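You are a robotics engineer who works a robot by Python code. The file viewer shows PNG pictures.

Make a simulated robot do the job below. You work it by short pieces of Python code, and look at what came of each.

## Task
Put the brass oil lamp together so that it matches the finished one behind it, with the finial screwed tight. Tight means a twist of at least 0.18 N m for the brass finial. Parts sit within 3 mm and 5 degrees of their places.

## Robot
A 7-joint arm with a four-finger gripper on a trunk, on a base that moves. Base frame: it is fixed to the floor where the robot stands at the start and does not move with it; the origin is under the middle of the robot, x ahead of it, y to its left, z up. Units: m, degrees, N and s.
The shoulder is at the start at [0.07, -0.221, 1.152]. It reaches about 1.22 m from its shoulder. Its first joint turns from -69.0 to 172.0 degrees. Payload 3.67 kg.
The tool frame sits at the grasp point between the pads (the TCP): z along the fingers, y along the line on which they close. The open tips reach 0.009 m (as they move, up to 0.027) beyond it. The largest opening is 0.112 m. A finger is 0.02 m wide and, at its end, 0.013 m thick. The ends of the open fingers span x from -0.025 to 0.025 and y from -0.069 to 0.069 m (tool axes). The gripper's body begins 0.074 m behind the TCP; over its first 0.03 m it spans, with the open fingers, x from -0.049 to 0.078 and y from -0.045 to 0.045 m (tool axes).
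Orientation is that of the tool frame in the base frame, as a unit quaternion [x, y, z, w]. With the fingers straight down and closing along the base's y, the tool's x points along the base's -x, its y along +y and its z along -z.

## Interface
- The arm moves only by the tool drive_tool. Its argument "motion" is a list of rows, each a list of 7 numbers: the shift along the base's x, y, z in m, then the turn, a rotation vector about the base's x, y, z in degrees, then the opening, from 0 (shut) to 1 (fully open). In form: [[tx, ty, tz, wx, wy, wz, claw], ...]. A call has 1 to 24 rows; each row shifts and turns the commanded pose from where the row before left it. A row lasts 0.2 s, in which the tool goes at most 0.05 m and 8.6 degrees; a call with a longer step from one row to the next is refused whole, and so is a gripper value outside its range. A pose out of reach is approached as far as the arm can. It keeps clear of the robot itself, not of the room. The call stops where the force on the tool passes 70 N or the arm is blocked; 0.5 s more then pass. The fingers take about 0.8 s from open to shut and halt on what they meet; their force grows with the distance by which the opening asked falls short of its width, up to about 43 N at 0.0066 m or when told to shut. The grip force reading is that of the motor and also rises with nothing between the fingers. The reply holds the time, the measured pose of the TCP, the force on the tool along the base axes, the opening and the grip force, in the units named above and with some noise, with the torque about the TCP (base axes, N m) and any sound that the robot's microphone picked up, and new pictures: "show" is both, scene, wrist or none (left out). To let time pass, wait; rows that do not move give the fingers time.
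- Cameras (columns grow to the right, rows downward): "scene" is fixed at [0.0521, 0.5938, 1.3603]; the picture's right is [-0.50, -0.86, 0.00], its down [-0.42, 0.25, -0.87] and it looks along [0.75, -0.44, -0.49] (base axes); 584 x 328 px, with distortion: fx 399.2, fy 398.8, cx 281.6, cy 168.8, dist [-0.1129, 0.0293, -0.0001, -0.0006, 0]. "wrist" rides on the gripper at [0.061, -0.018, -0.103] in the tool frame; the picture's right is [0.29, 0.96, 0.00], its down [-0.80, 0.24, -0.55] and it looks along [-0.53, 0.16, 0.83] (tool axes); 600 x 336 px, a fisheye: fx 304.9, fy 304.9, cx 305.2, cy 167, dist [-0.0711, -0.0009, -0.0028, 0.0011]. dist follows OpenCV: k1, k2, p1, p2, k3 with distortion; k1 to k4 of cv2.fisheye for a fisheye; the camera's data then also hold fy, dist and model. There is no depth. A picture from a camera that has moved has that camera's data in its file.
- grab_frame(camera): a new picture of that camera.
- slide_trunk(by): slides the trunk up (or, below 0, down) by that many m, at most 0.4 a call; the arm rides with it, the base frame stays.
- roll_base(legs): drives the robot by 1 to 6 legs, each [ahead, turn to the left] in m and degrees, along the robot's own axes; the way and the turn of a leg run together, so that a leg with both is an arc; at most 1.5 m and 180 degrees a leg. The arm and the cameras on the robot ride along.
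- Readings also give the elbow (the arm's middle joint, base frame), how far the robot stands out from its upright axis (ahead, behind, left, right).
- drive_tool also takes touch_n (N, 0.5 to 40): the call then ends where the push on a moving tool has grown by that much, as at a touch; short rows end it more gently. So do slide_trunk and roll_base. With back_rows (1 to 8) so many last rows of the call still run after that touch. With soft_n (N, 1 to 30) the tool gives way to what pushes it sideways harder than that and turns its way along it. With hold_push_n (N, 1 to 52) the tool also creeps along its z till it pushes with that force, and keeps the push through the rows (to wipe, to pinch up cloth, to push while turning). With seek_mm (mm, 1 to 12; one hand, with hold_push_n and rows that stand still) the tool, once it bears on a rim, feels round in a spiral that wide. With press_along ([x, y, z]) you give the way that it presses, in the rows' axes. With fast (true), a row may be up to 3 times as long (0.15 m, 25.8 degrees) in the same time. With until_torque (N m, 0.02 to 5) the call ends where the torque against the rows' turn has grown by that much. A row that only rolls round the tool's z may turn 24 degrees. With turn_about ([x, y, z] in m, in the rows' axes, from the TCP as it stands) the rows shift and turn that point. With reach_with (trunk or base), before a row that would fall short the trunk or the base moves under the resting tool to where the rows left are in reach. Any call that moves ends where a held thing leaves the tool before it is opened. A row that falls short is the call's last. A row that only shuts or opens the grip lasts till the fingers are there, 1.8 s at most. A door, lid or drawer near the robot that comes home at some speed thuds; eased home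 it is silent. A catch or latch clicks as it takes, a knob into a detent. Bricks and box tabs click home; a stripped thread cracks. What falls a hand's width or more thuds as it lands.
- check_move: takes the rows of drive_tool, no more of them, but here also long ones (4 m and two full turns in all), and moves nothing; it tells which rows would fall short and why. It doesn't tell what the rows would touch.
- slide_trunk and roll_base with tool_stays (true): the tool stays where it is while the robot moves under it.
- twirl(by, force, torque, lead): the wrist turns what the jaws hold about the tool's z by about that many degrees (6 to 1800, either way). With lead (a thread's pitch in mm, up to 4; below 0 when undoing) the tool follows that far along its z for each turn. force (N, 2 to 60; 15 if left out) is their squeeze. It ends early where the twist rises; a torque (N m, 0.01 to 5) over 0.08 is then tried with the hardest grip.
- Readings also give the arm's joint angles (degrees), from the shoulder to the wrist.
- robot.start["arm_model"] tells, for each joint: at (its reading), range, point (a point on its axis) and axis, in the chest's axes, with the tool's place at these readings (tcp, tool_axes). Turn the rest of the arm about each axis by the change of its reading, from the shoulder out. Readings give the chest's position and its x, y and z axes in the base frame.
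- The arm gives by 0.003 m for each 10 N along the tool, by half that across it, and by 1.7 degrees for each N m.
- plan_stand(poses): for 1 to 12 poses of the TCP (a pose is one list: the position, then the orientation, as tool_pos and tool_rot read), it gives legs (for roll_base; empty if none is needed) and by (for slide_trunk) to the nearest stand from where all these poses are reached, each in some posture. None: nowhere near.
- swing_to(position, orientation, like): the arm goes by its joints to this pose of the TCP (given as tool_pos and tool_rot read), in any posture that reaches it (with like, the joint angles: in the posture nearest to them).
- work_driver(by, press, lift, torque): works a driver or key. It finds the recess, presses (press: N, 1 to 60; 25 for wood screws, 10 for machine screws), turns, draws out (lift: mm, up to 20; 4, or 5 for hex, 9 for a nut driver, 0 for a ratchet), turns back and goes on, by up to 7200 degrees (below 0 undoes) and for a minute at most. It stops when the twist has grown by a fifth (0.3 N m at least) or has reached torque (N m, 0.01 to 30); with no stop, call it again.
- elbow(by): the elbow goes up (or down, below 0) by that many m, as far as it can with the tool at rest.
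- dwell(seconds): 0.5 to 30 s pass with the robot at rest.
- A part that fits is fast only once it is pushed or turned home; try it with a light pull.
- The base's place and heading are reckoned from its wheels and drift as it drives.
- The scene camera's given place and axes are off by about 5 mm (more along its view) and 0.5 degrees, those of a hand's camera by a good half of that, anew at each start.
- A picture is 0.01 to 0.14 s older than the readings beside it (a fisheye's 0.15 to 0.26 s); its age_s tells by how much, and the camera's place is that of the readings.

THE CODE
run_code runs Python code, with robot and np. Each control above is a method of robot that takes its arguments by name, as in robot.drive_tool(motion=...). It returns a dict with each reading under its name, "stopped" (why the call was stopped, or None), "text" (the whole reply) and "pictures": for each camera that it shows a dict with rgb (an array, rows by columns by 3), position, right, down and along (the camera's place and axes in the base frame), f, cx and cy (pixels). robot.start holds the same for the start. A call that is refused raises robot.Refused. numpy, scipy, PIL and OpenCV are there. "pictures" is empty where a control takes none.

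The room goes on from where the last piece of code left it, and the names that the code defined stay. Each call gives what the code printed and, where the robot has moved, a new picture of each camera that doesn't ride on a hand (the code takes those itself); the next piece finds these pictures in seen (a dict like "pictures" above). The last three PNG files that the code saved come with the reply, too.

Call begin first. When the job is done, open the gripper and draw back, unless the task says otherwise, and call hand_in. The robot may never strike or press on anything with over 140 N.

Request:
begin()

```text
The code runs in /workdir/runs/start0.
time_s: 0.0
tool_pos: [0.4292, 0.2639, 1.1106]
tool_rot: [0.0, 1.0, 0.0, 0.001]
ft_force: [-0.9, -0.1, 0.4]
wrist_torque: [-0.03, 0.02, -0.02]
gripper_width: 0.112
grip_force: 0.0
joint angles: [119.4, 1.9, 87.8, 110.7, 117.4, 79.1, -74.4]
elbow: [0.524, -0.2013, 1.4075]
trunk travel left (down, up): [-0.6, 0.24]
robot x, y, heading: [-0.0004, 0.0007, 0.0]
stands out: [0.616, 0.28, 0.342, 0.3]
chest position: [-0.0001, 0.0006, 1.1523]
chest axes: [[1.0, 0.0, -0.0002], [0.0, 1.0, 0.0001], [0.0002, -0.0001, 1.0]]
at 0 s; pictures: scene
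```

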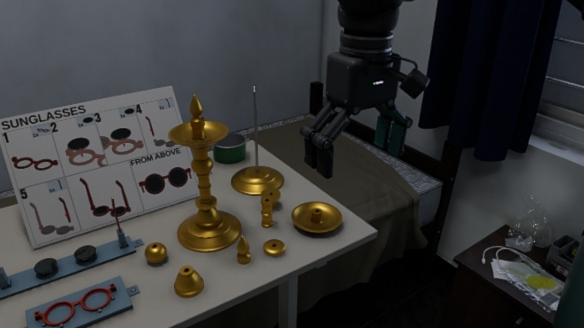

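```python
from PIL import Image
import cv2, json
print(robot.start.keys())
for k,v in robot.start.items():
    if k not in('pictures',): print(k, v)
s=robot.grab_frame(camera='scene'); w=robot.grab_frame(camera='wrist')
print(s.keys())
ps=s['pictures']['scene']; pw=w['pictures']['wrist']
print({k:v for k,v in ps.items() if k!='rgb'})
print({k:v for k,v in pw.items() if k!='rgb'})
def save(rgb,name,scale=2,box=None):
    im=Image.fromarray(np.asarray(rgb).astype(np.uint8))
    if box: im=im.crop(box)
    im=im.resize((int(im.width*scale),int(im.height*scale)),Image.LANCZOS)
    im.save(name)
save(ps['rgb'],'s.png',5,(120,70,380,310))
save(pw['rgb'],'w.png',2.5)
```

```text
dict_keys(['stopped', 'text', 'time_s', 'tool_pos', 'tool_rot', 'ft_force', 'wrist_torque', 'gripper_width', 'grip_force', 'joint angles', 'elbow', 'trunk travel left (down, up)', 'robot x, y, heading', 'stands out', 'chest position', 'chest axes', 'pictures', 'arm_model'])
stopped None
text time_s: 0.0
tool_pos: [0.4292, 0.2639, 1.1106]
tool_rot: [0.0, 1.0, 0.0, 0.001]
ft_force: [-0.9, -0.1, 0.4]
wrist_torque: [-0.03, 0.02, -0.02]
gripper_width: 0.112
grip_force: 0.0
joint angles: [119.4, 1.9, 87.8, 110.7, 117.4, 79.1, -74.4]
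elbow: [0.524, -0.2013, 1.4075]
trunk travel left (down, up): [-0.6, 0.24]
robot x, y, heading: [-0.0004, 0.0007, 0.0]
stands out: [0.616, 0.28, 0.342, 0.3]
chest position: [-0.0001, 0.0006, 1.1523]
chest axes: [[1.0, 0.0, -0.0002], [0.0, 1.0, 0.0001], [0.0002, -0.0001, 1.0]]
time_s 0.0
tool_pos [0.4292, 0.2639, 1.1106]
tool_rot [0.0, 1.0, 0.0, 0.001]
ft_force [-0.9, -0.1, 0.4]
wrist_torque [-0.03, 0.02, -0.02]
gripper_width 0.112
grip_force 0.0
joint angles [119.4, 1.9, 87.8, 110.7, 117.4, 79.1, -74.4]
elbow [0.524, -0.2013, 1.4075]
trunk travel left (down, up) [-0.6, 0.24]
robot x, y, heading [-0.0004, 0.0007, 0.0]
stands out [0.616, 0.28, 0.342, 0.3]
chest position [-0.0001, 0.0006, 1.1523]
chest axes [[1.0, 0.0, -0.0002], [0.0, 1.0, 0.0001], [0.0002, -0.0001, 1.0]]
arm_model {'at': [119.38, 1.88, 87.82, 110.7, 117.42, 79.08, -74.37], 'range': [[-66.0, 170.0], [-23.0, 147.0], [-147.0, 147.0], [2.0, 144.0], [-164.0, 164.0], [-115.0, 115.0], [-172.0, 172.0]], 'point': [[0.0698, -0.1361, 0.0001], [0.0698, -0.2214, 0.0001], [0.2057, -0.2265, 0.0766], [0.5244, -0.2019, 0.2546], [0.5142, -0.0448, 0.242], [0.4282, 0.2639, 0.1802], [0.4282, 0.2639, 0.1252]], 'axis': [[0.0, -1.0, 0.0001], [0.4908, -0.0001, -0.8713], [0.8708, -0.0327, 0.4905], [-0.4893, 0.038, 0.8713], [-0.2637, 0.9458, -0.1894], [-0.9632, -0.2687, -0.0007], [0.0007, 0.0002, -1.0]], 'slides': [False, False, False, False, False, False, False], 'tcp': [0.4283, 0.264, -0.0413], 'tool_axes': [[-1.0, 0.0007, -0.0007], [0.0007, 1.0, 0.0002], [0.0007, 0.0002, -1.0]]}
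dict_keys(['stopped', 'text', 'taken', 'pictures'])
{'position': array([0.0521, 0.5938, 1.3603]), 'right': array([-0.5029, -0.8644,  0.    ]), 'down': array([-0.4241,  0.2468, -0.8713]), 'along': array([ 0.7531, -0.4382, -0.4907]), 'f': 399.2, 'cx': 281.6, 'cy': 168.8, 'fy': 398.8, 'dist': array([-1.129e-01,  2.930e-02, -1.000e-04, -6.000e-04,  0.000e+00]), 'model': 'radial', 'age_s': 0.11}
{'position': array([0.3666, 0.2452, 1.2141]), 'right': array([-2.865e-01,  9.581e-01,  2.000e-04]), 'down': array([0.7977, 0.2384, 0.5539]), 'along': array([ 0.5306,  0.1589, -0.8326]), 'f': 304.9, 'cx': 305.2, 'cy': 167.0, 'fy': 304.9, 'dist': array([-0.0711, -0.0009, -0.0028,  0.0011]), 'model': 'fisheye', 'age_s': 0.21}
at 0 s; pictures: s.png, w.png
```

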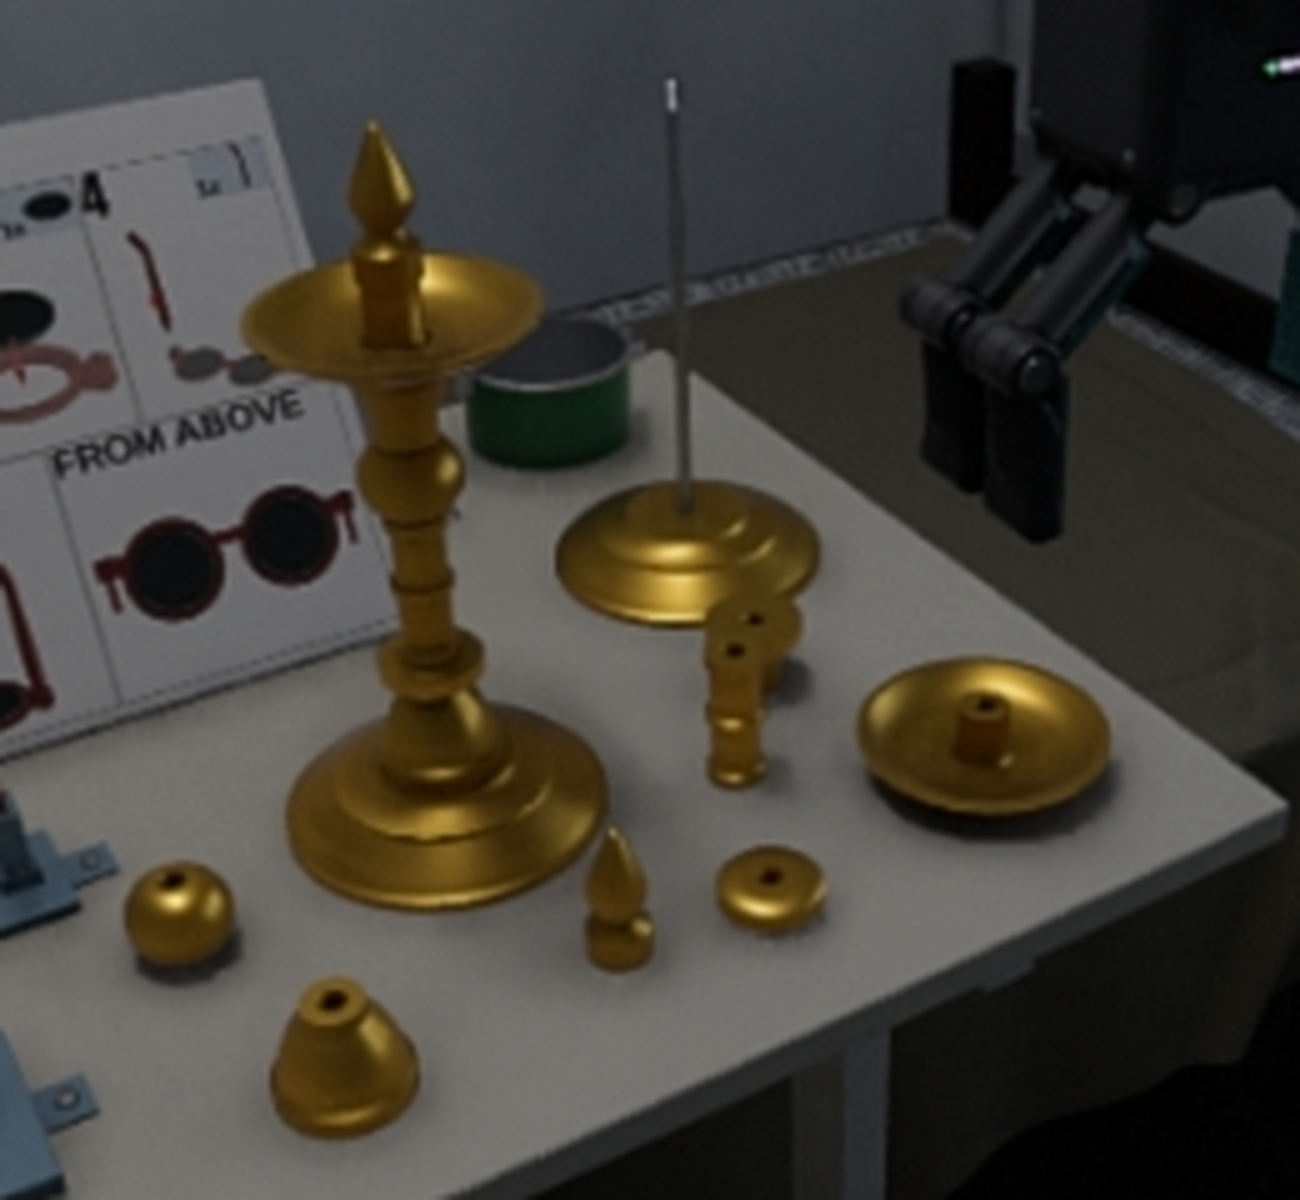

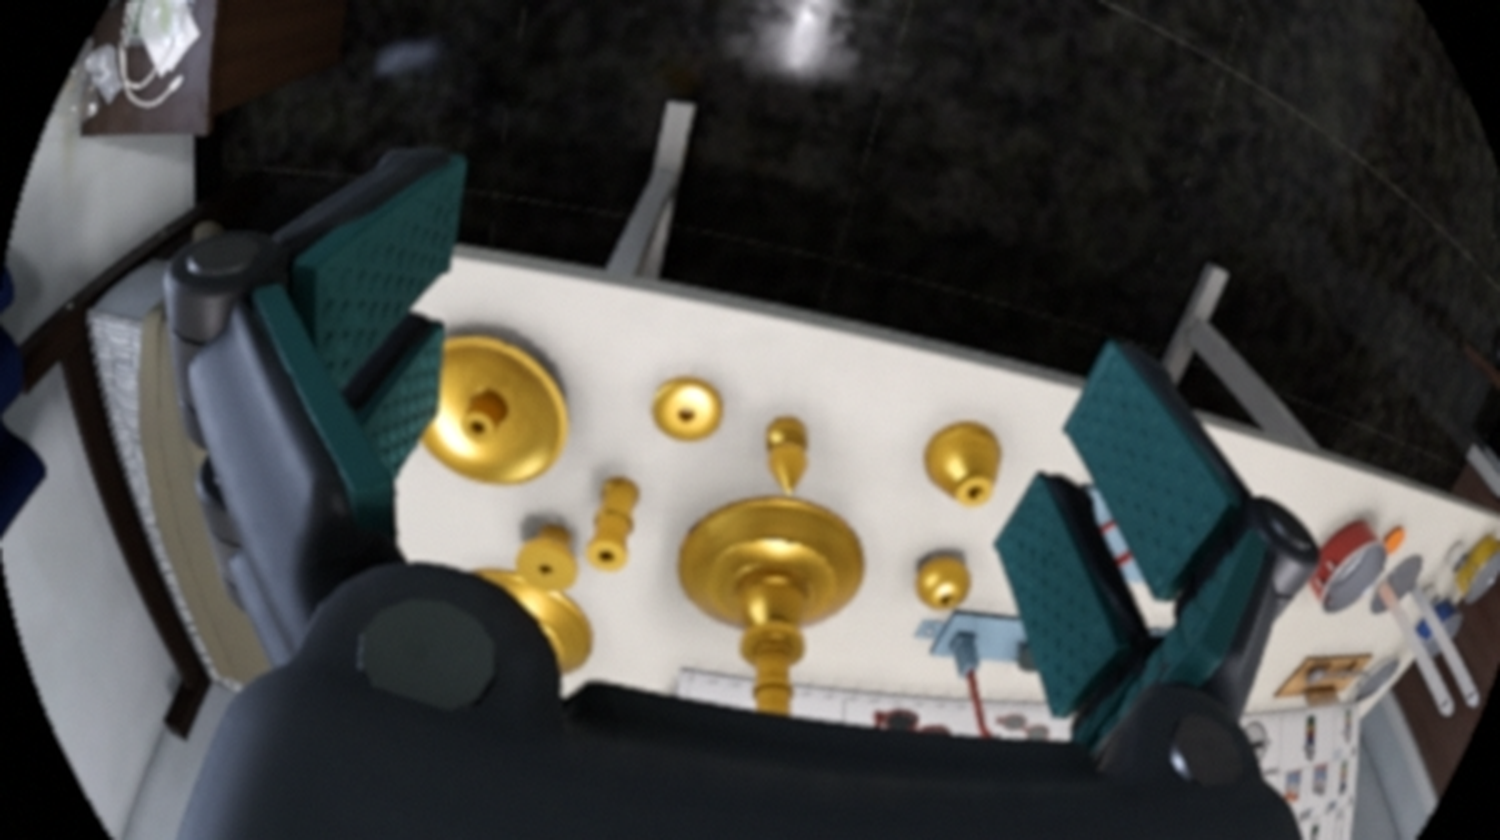

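```python
from scipy.spatial.transform import Rotation as R
from scipy.optimize import least_squares
np.set_printoptions(precision=4,suppress=True,linewidth=160)
def Kof(p): return np.array([[p['f'],0,p['cx']],[0,p.get('fy',p['f']),p['cy']],[0,0,1.]])
def Rof(p):
    M=np.array([p['right'],p['down'],p['along']],float).T
    U,_,Vt=np.linalg.svd(M); return U@Vt
def ray(p,uv):
    uv=np.array(uv,float).reshape(-1,1,2)
    if p['model']=='fisheye':
        x=(uv[:,0,0]-p['cx'])/p['f']; y=(uv[:,0,1]-p['cy'])/p['fy']
        td=np.hypot(x,y); t=td.copy(); k=p['dist']
        for _ in range(30):
            t=td/(1+k[0]*t**2+k[1]*t**4+k[2]*t**6+k[3]*t**8)
        s=np.sin(t)/np.maximum(td,1e-9)
        d=np.c_[x*s,y*s,np.cos(t)]
    else:
        n=cv2.undistortPoints(uv,Kof(p),np.array(p['dist'],float)).reshape(-1,2)
        d=np.c_[n,np.ones(len(n))]; d/=np.linalg.norm(d,axis=1)[:,None]
    d=d@Rof(p).T
    return d[0] if len(d)==1 else d
def proj(p,X):
    X=np.array(X,float).reshape(-1,3)
    c=(X-p['position'])@Rof(p)
    k=p['dist']
    if p['model']=='fisheye':
        r=np.hypot(c[:,0],c[:,1]); t=np.arctan2(r,c[:,2])
        td=t*(1+k[0]*t**2+k[1]*t**4+k[2]*t**6+k[3]*t**8)
        u=np.c_[p['cx']+p['f']*td*c[:,0]/np.maximum(r,1e-12),p['cy']+p['fy']*td*c[:,1]/np.maximum(r,1e-12)]
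    else:
        u=cv2.projectPoints(c.reshape(-1,1,3),np.zeros(3),np.zeros(3),Kof(p),np.array(k,float))[0].reshape(-1,2)
    return u[0] if len(u)==1 else u
def tri(obs):
    A=np.zeros((3,3));b=np.zeros(3)
    for p,uv in obs:
        d=ray(p,uv);P=np.eye(3)-np.outer(d,d);A+=P;b+=P@p['position']
    X=np.linalg.solve(A,b)
    return X,[np.round(proj(p,X)-uv,1) for p,uv in obs]
def onz(p,uv,z):
    d=ray(p,uv); return p['position']+d*(z-p['position'][2])/d[2]
S=lambda x,y:(120+x/5-0.4,70+y/5-0.4)
W=lambda x,y:(x/2.5-0.3,y/2.5-0.3)
pts={'bell':(S(333,1000),W(975,492)),'ball':(S(173,880),W(946,599)),'disc':(S(770,877),W(686,414)),'spindle':(S(736,651),W(606,555)),'flare':(S(755,620),W(545,568)),'dish':(S(986,705),W(478,427)),'finial':(S(613,830),W(790,494))}
for k,(a,b) in pts.items(): print(k,*tri([(ps,a),(pw,b)]))
ps0,pw0=ps,pw
```

```text
bell [0.6261 0.4708 0.8285] [array([-0.8, -1. ]), array([-0.2, -1.4])]
ball [0.7372 0.5041 0.8193] [array([-0.5, -0.9]), array([-0.1, -1.1])]
disc [0.6416 0.2735 0.7954] [array([-1.1, -1. ]), array([-0.4, -1.8])]
spindle [0.7253 0.2434 0.8554] [array([-0.9, -1.2]), array([-0.2, -2. ])]
flare [0.7865 0.2004 0.824 ] [array([-0.8, -1.1]), array([-0.1, -1.8])]
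dish [0.6763 0.1385 0.8175] [array([-1.3, -1.1]), array([-0.5, -2.3])]
finial [0.6439 0.3446 0.8494] [array([-1.2, -1.4]), array([-0.3, -2.4])]
at 0 s; pictures: none, as the robot has not moved
```

```python
def onvert(p,uv,xy):
    d=ray(p,uv); o=p['position']
    t=np.dot(np.array(xy)-o[:2],d[:2])/np.dot(d[:2],d[:2]); X=o+t*d
    return X
for z in (0.775,0.78,0.785):
    print(z,'ref base',onz(ps,S(447,810),z+0.005),'work base',onz(ps,S(688,553),z+0.005), 'rod foot',onz(ps,S(685,510),z+0.03))
    print(' corner',onz(ps,S(1287,802),z),onz(ps,S(665,350),z),onz(ps,S(440,1195),z), 'ref base w',onz(pw,W(771,562),z+0.005))
c=onz(ps,S(688,553),0.785)[:2]; print('rod top',onvert(ps,S(672,80),c))
c=onz(ps,S(447,810),0.785)[:2]; print('ref top',onvert(ps,S(373,122),c))
print('card',onz(ps,S(395,622),0.78),onz(ps,S(0,755),0.78))
print('tin',onz(ps,S(548,430),0.78))
```

```text
0.775 ref base [0.77   0.3715 0.78  ] work base [0.9207 0.1681 0.78  ] rod foot [0.9258 0.1665 0.805 ]
 corner [0.5816 0.0246 0.775 ] [1.1776 0.0543 0.775 ] [0.5608 0.4571 0.775 ] ref base w [0.7732 0.3729 0.78  ]
0.78 ref base [0.7639 0.3734 0.785 ] work base [0.9132 0.1717 0.785 ] rod foot [0.9179 0.1703 0.81  ]
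 corner [0.5771 0.0294 0.78  ] [1.168  0.0589 0.78  ] [0.5564 0.4583 0.78  ] ref base w [0.7685 0.3714 0.785 ]
0.785 ref base [0.7577 0.3753 0.79  ] work base [0.9057 0.1754 0.79  ] rod foot [0.91   0.1742 0.815 ]
 corner [0.5726 0.0343 0.785 ] [1.1584 0.0635 0.785 ] [0.5521 0.4595 0.785 ] ref base w [0.7638 0.37   0.79  ]
rod top [0.9132 0.1717 1.0579]
ref top [0.7635 0.3724 1.1149]
card [0.9355 0.3367 0.78  ] [0.9185 0.5481 0.78  ]
tin [1.0992 0.1757 0.78  ]
at 0 s; pictures: none, as the robot has not moved
```

```python
def gam(rgb,g=0.6): return (255*(np.asarray(rgb)/255.)**g).astype(np.uint8)
def avg(cam,n=4):
    L=[robot.grab_frame(camera=cam)['pictures'][cam] for _ in range(n)]
    p=dict(L[-1]); p['rgb']=np.mean([l['rgb'].astype(float) for l in L],0); return p
ps=avg('scene',6)
save(gam(ps['rgb'],0.5),'s.png',6,(280,0,460,200))
save(gam(ps['rgb'],0.7),'s2.png',8,(160,85,290,270))
def Rtool(yaw,tilt,camtop):
    # tool z points along heading yaw, tilted by 'tilt' from straight down
    h=np.array([np.cos(np.radians(yaw)),np.sin(np.radians(yaw)),0]); t=np.radians(tilt)
    z=h*np.sin(t)+np.array([0,0,-np.cos(t)]); up=h*np.cos(t)+np.array([0,0,np.sin(t)])
    x=up if camtop else -up
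    return R.from_matrix(np.c_[x,np.cross(z,x),z])
print(Rtool(0,0,False).as_quat())
for ct in (False,True):
  for yaw in (0,25,45,70,90):
    q=Rtool(yaw,50,ct).as_quat().tolist()
    r=robot.plan_stand(poses=[[0.913,0.172,1.13]+q,[0.913,0.172,0.84]+q])
    print(ct,yaw,r['text'])
```

```text
[-0.  1.  0.  0.]
False 0 legs: []
by: 0.0
False 25 legs: []
by: 0.0
False 45 legs: []
by: 0.0
False 70 legs: [[0.075, 0.0]]
by: 0.0
False 90 legs: [[0.0, 45.0], [0.1061, 0.0], [0.0, -45.0]]
by: 0.0
True 0 legs: []
by: 0.0
True 25 legs: []
by: 0.0
True 45 legs: []
by: 0.0
True 70 legs: [[0.075, 0.0]]
by: 0.0
True 90 legs: [[0.0, 45.0], [0.1061, 0.0], [0.0, -45.0]]
by: 0.0
at 0 s; pictures: scene, s.png, s2.png
```

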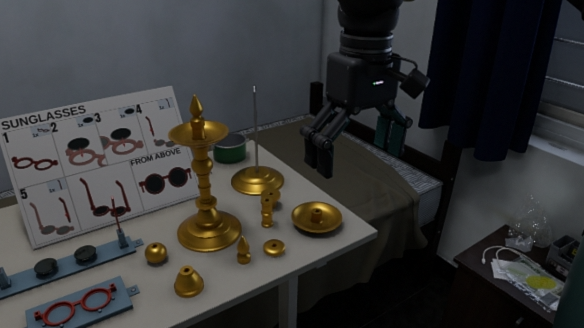

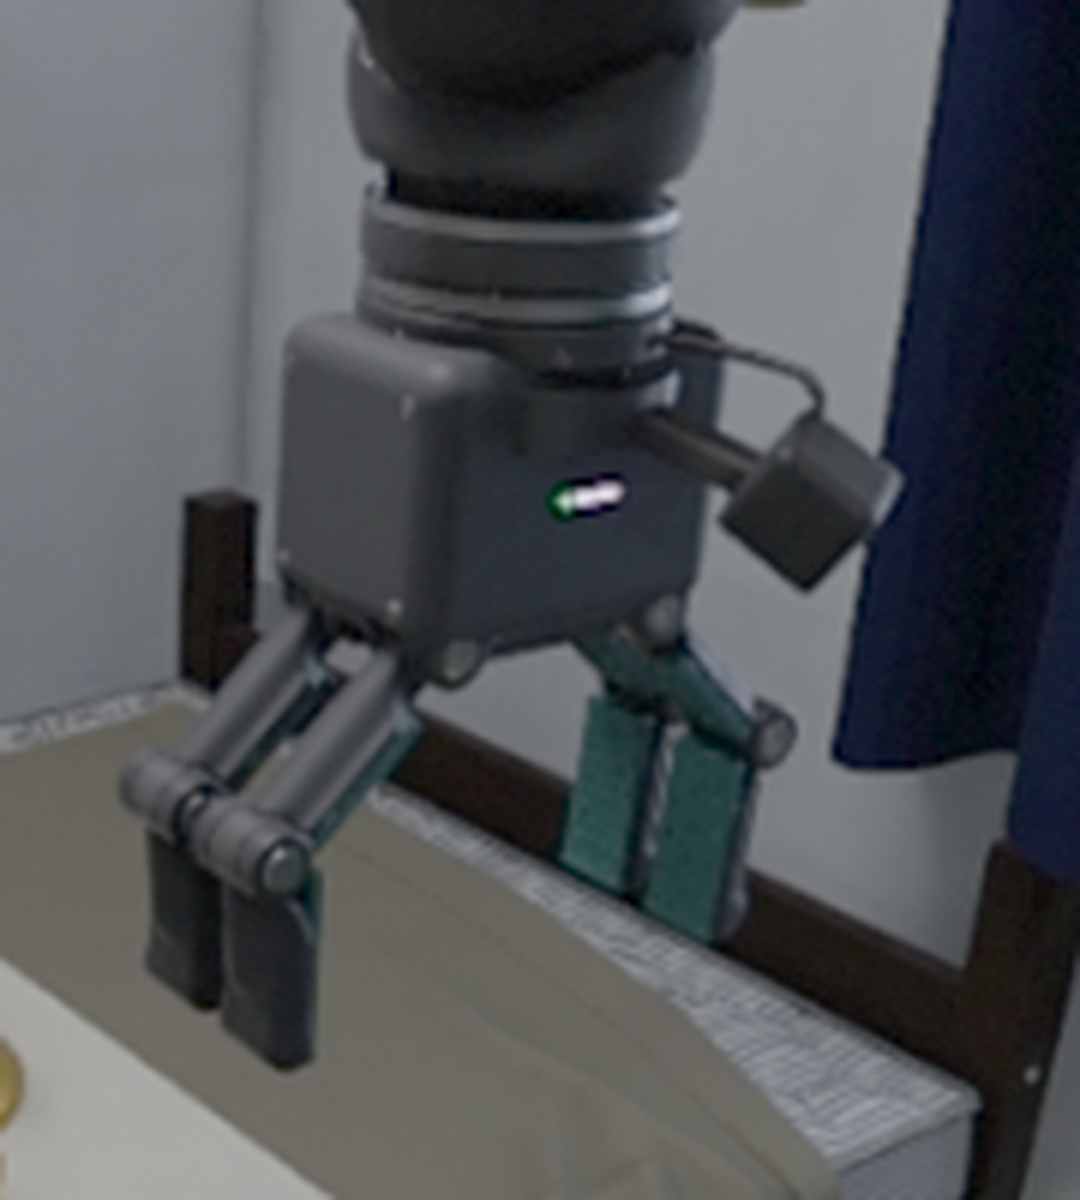

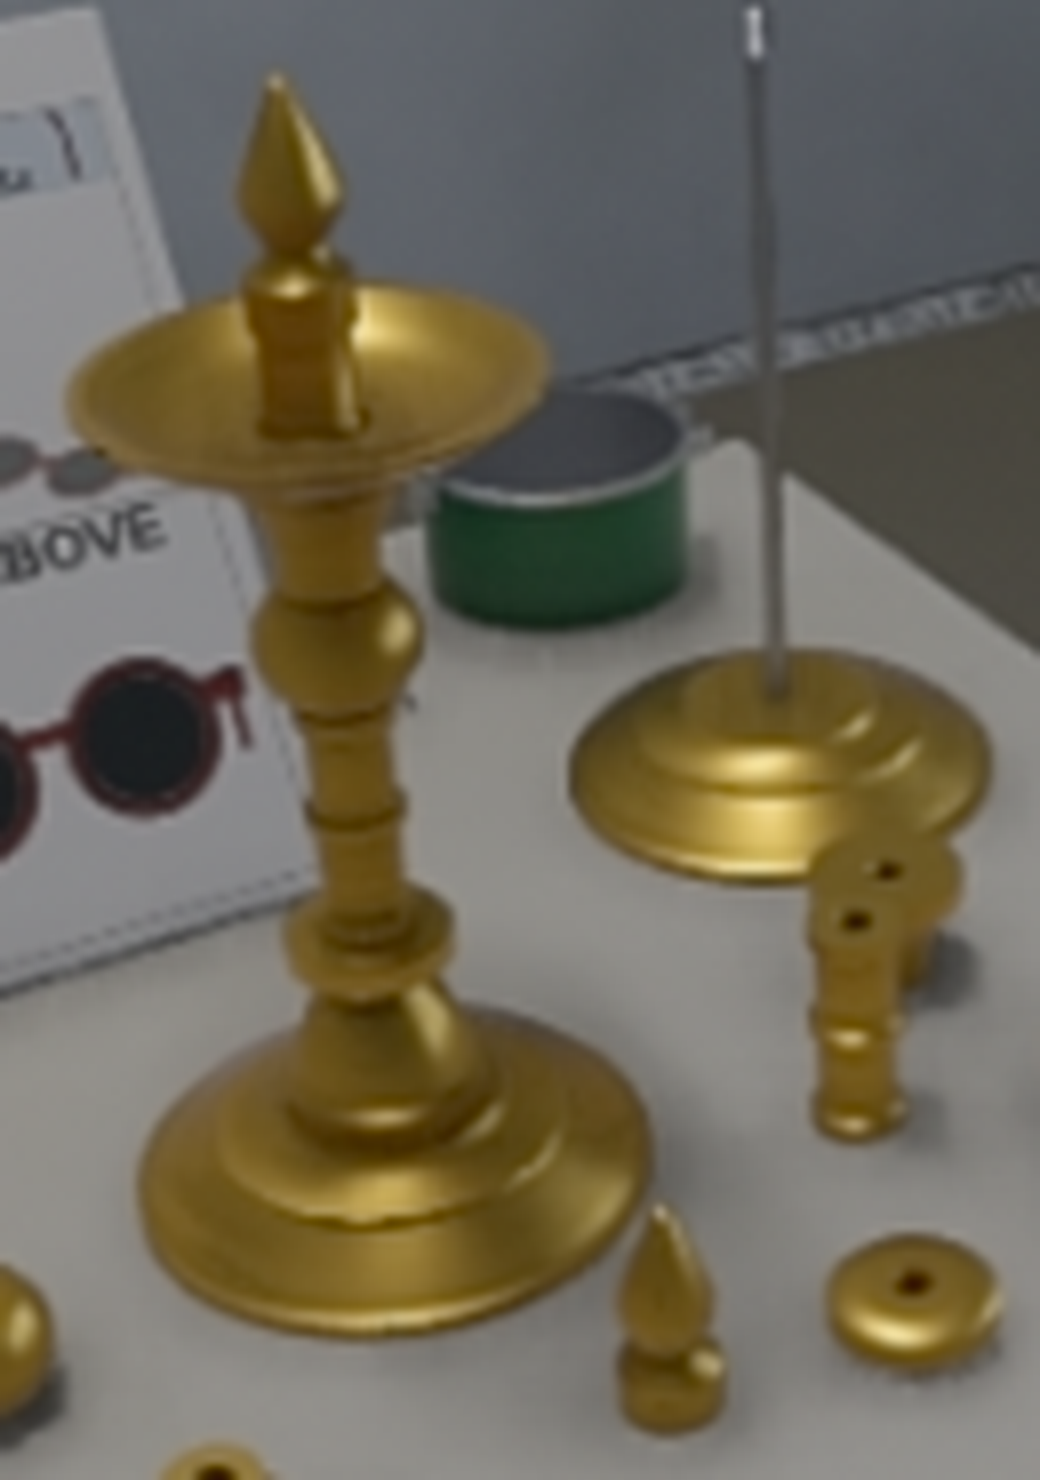

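```python
state={'r':robot.start}
def upd(r):
    if 'tool_pos' in r: state['r']=r
    return r
def cur():
    r=state['r']; return np.array(r['tool_pos']),R.from_quat(r['tool_rot'])
state['claw']=1.0
def brief(r):
    p,Q=np.array(r['tool_pos']),R.from_quat(r['tool_rot'])
    z=Q.as_matrix()[:,2]
    print('t',r['time_s'],'p',p,'tilt %.1f yaw %.1f'%(np.degrees(np.arccos(-z[2])),np.degrees(np.arctan2(z[1],z[0]))),'F',r['ft_force'],'T',r['wrist_torque'],'w',r['gripper_width'],'g',r['grip_force'],'stop',r['stopped'])
def rows_to(p=None,Q=None,claw=None,step=0.03,astep=6,frm=None):
    p0,Q0=cur() if frm is None else frm
    d=np.zeros(3) if p is None else np.array(p)-p0
    w=np.zeros(3) if Q is None else np.degrees((Q*Q0.inv()).as_rotvec())
    n=int(max(1,np.ceil(np.linalg.norm(d)/step),np.ceil(np.linalg.norm(w)/astep)))
    c=state['claw'] if claw is None else claw
    return [list(map(float,np.r_[d/n,w/n,c]))]*n
def drive(rows,quiet=False,**kw):
    for i in range(0,len(rows),24):
        r=upd(robot.drive_tool(motion=rows[i:i+24],**kw))
        state['claw']=rows[min(i+23,len(rows)-1)][6]
        if r['stopped']: break
    if not quiet: brief(r)
    return r
def go(p=None,Q=None,claw=None,step=0.03,astep=6,quiet=False,**kw):
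    return drive(rows_to(p,Q,claw,step,astep),quiet=quiet,**kw)
def chk(p,Q,frm=None):
    rows=rows_to(p,Q,step=0.2,astep=30,frm=frm)
    return robot.check_move(motion=rows)['text']
print(chk([0.52,0.27,1.0],Rtool(0,50,False)))
r=go([0.52,0.27,1.0],Rtool(0,50,False)); print(r['text'])
views=[]
def look(n=3,keep=True):
    robot.dwell(seconds=0.5)
    p=avg('wrist',n); p['tool']=cur()
    if keep: views.append(p)
    return p
p=look(); save(p['rgb'],'w.png',2.5)
```

```text
every row is in reach
t 2.4 p [0.5179 0.2694 1.0001] tilt 49.5 yaw 0.1 F [-0.2, 0.2, 0.4] T [-0.01, 0.01, 0.0] w 0.112 g 0.1 stop None
time_s: 2.4
tool_pos: [0.5179, 0.2694, 1.0001]
tool_rot: [0.002, 0.908, 0.002, 0.419]
ft_force: [-0.2, 0.2, 0.4]
wrist_torque: [-0.01, 0.01, 0.0]
gripper_width: 0.112
grip_force: 0.1
joint angles: [130.1, -12.9, 66.7, 119.9, 70.9, 76.7, -42.8]
elbow: [0.4607, -0.0716, 1.4628]
joints allow a turn about the tool's z of: [230.0, -50.0]
trunk travel left (down, up): [-0.6, 0.24]
robot x, y, heading: [-0.0004, 0.0007, 0.0]
stands out: [0.555, 0.28, 0.348, 0.302]
chest position: [-0.0001, 0.0001, 1.1523]
chest axes: [[1.0, -0.0001, -0.0002], [0.0001, 1.0, 0.0005], [0.0002, -0.0005, 1.0]]
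at 3 s; pictures: scene, w.png
```

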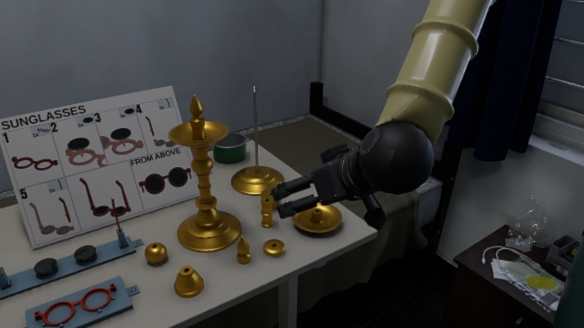

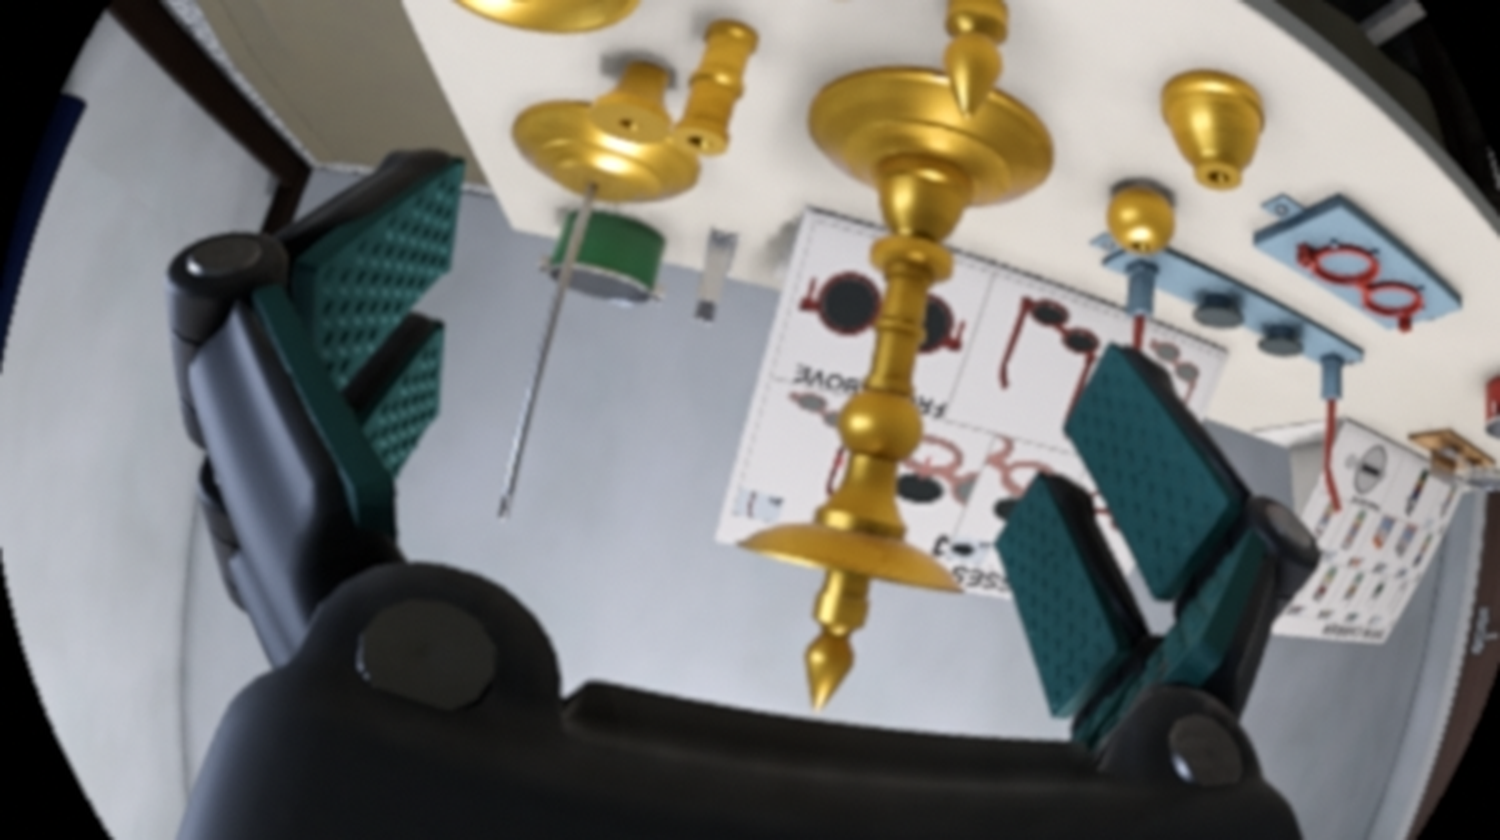

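```python
from PIL import ImageDraw
def plane(p,c,hw,z0,z1,res=0.0002,grid=0.01,g=1.0,u=None,label=True):
    # view resampled on the vertical plane through c (xy) that faces the camera
    c=np.array(c[:2],float); n=c-p['position'][:2]; n/=np.linalg.norm(n)
    if u is None: u=np.array([n[1],-n[0]])
    s=np.arange(-hw,hw,res); z=np.arange(z1,z0,-res)
    Sg,Zg=np.meshgrid(s,z); X=np.c_[c[0]+Sg.ravel()*u[0],c[1]+Sg.ravel()*u[1],Zg.ravel()]
    uv=proj(p,X).reshape(len(z),len(s),2).astype(np.float32)
    im=cv2.remap(np.asarray(p['rgb'],np.float32),uv[...,0],uv[...,1],cv2.INTER_CUBIC)
    im=Image.fromarray(gam(np.clip(im,0,255),g)); d=ImageDraw.Draw(im)
    if grid:
        for zz in np.arange(np.ceil(z0/grid)*grid,z1,grid):
            y=(z1-zz)/res; d.line([(0,y),(12,y)],fill=(255,0,0)); d.line([(im.width-12,y),(im.width,y)],fill=(255,0,0))
            if label: d.text((14,y-5),'%.3f'%zz,fill=(255,0,0))
            for ss in np.arange(-np.floor(hw/grid)*grid,hw,grid):
                x=(ss+hw)/res; d.ellipse([x-1,y-1,x+1,y+1],fill=(0,0,255) if abs(ss)>1e-6 else (255,0,0))
    return im
def hcat(ims):
    H=max(i.height for i in ims); o=Image.new('RGB',(sum(i.width+4 for i in ims),H)); x=0
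    for i in ims: o.paste(i,(x,0)); x+=i.width+4
    return o
def vcat(ims):
    Wd=max(i.width for i in ims); o=Image.new('RGB',(Wd,sum(i.height+4 for i in ims))); y=0
    for i in ims: o.paste(i,(0,y)); y+=i.height+4
    return o
pw0['tool']=(np.array(robot.start['tool_pos']),R.from_quat(robot.start['tool_rot'])); views.insert(0,pw0)
go([0.54,0.27,0.88],Rtool(0,50,False)); p=look(); save(p['rgb'],'w1.png',2.5)
go([0.54,0.40,0.88],Rtool(0,50,False)); p=look(); save(p['rgb'],'w2.png',2.5)
```

```text
t 4.4 p [0.5401 0.2729 0.8798] tilt 50.4 yaw -0.1 F [-0.2, 0.4, -1.6] T [-0.03, 0.0, -0.01] w 0.112 g 0.1 stop None
t 6.5 p [0.5412 0.3974 0.8813] tilt 49.6 yaw -0.1 F [0.0, 0.5, 0.1] T [-0.03, 0.01, 0.0] w 0.112 g 0.0 stop None
at 7 s; pictures: scene, w1.png, w2.png
```

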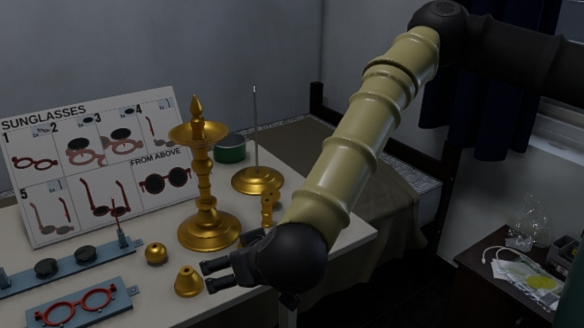

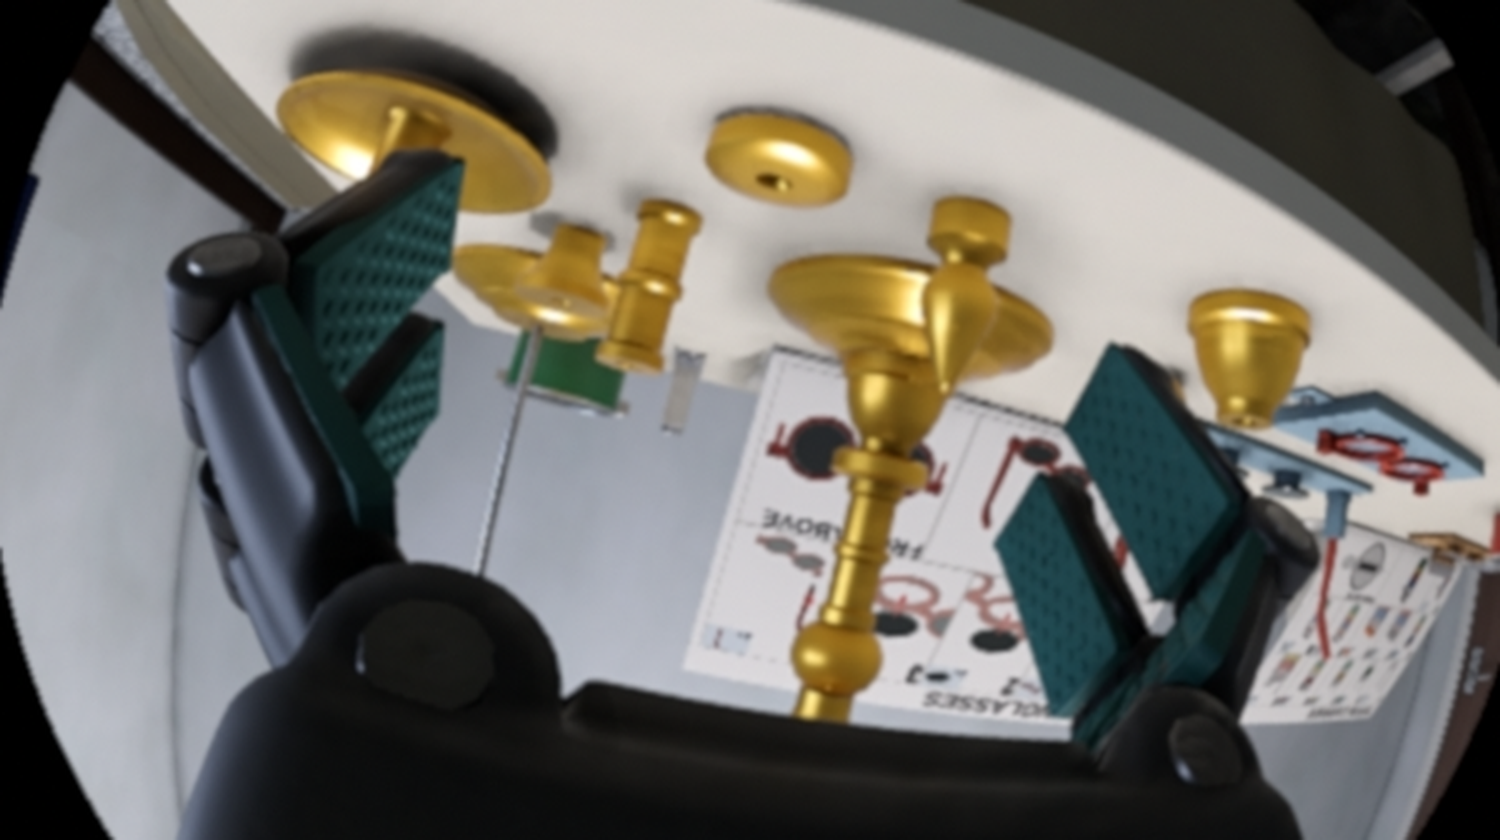

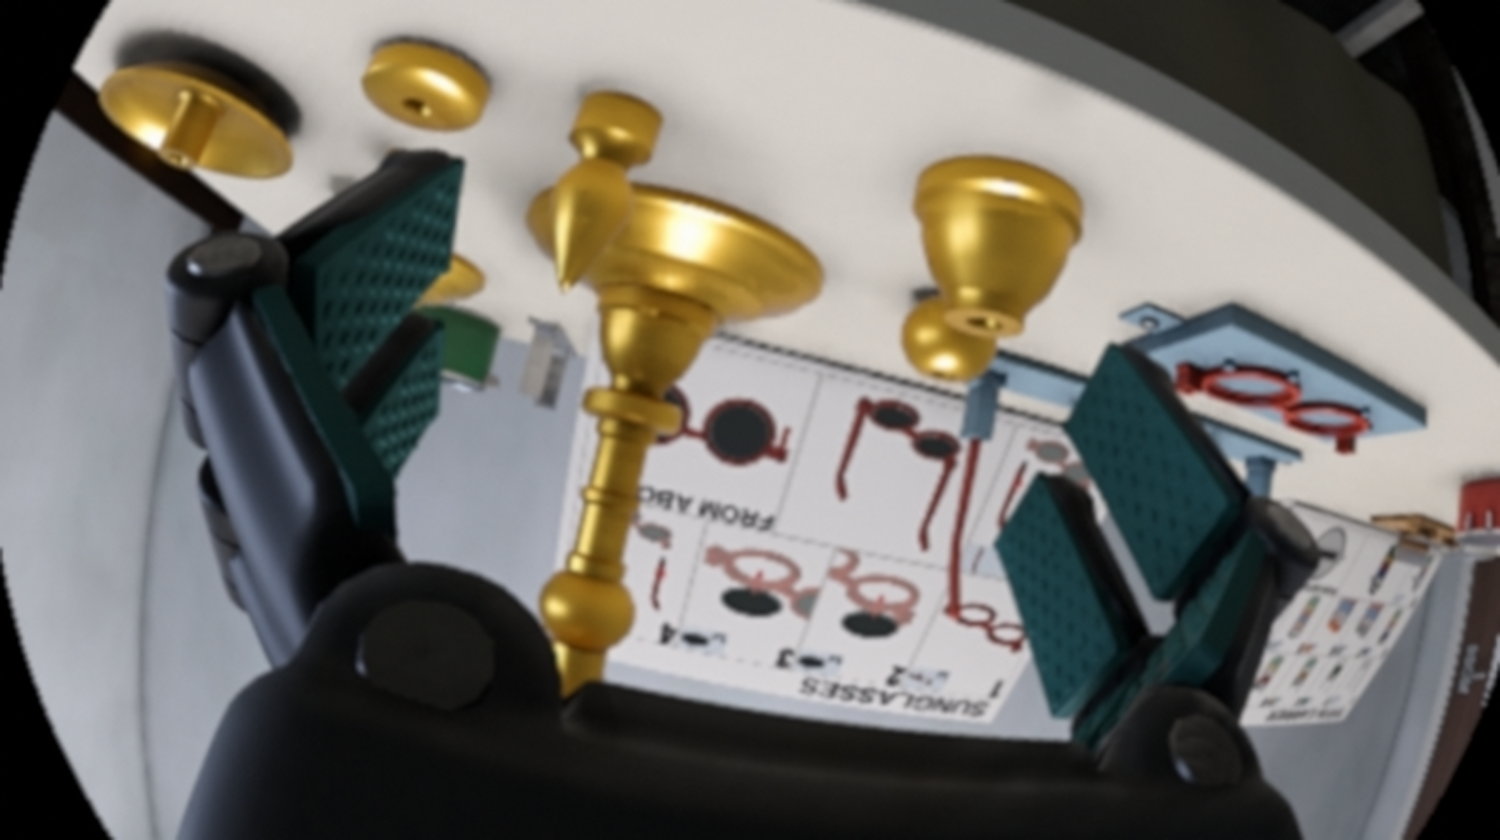

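```python
go([0.53,0.36,0.96],Rtool(0,50,False)); p=look(); print(p['tool'][0]); a=Image.fromarray(p['rgb'].astype(np.uint8))
go([0.54,0.16,0.88],Rtool(0,45,False)); p=look(); print(p['tool'][0]); b=Image.fromarray(p['rgb'].astype(np.uint8))
go([0.54,0.16,0.98],Rtool(0,45,False))
print(chk([0.76,0.12,0.98],Rtool(25,45,False)))
go([0.76,0.12,0.98],Rtool(25,45,False)); p=look(); print(p['tool'][0]); c=Image.fromarray(p['rgb'].astype(np.uint8))
print(state['r']['text'])
save(np.array(a),'a.png',2.5);save(np.array(b),'b.png',2.5);save(np.array(c),'c.png',2.5)
```

```text
t 8.1 p [0.5315 0.3607 0.9569] tilt 50.3 yaw 0.1 F [0.1, 0.4, 0.4] T [0.0, 0.01, 0.0] w 0.112 g 0.1 stop None
[0.5315 0.3607 0.9569]
t 10.6 p [0.54   0.1571 0.8822] tilt 45.2 yaw 0.1 F [0.5, 0.5, 0.3] T [-0.03, 0.01, -0.01] w 0.112 g 0.0 stop None
[0.54   0.1571 0.8822]
t 12.3 p [0.5387 0.1638 0.9804] tilt 45.2 yaw 0.2 F [0.3, -0.6, 0.3] T [-0.01, -0.03, -0.03] w 0.112 g 0.0 stop None
every row is in reach
t 14.3 p [0.76   0.1197 0.9764] tilt 44.8 yaw 24.9 F [-0.7, -0.1, 0.8] T [-0.01, -0.05, 0.0] w 0.112 g 0.1 stop None
[0.76   0.1197 0.9764]
time_s: 14.3
tool_pos: [0.76, 0.1197, 0.9764]
tool_rot: [-0.2, 0.903, 0.082, 0.372]
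ft_force: [-0.7, -0.1, 0.8]
wrist_torque: [-0.01, -0.05, 0.0]
gripper_width: 0.112
grip_force: 0.1
joint angles: [110.5, 22.2, 65.1, 113.0, 52.6, 53.2, -94.8]
elbow: [0.5389, -0.3851, 1.3097]
joints allow a turn about the tool's z of: [330.0, -160.0]
trunk travel left (down, up): [-0.6, 0.24]
robot x, y, heading: [-0.0004, 0.0007, 0.0]
stands out: [0.811, 0.28, 0.3, 0.472]
chest position: [0.0005, -0.0002, 1.1515]
chest axes: [[1.0, 0.0001, -0.0001], [-0.0001, 1.0, -0.0001], [0.0001, 0.0001, 1.0]]
at 15 s; pictures: scene, a.png, b.png, c.png
```

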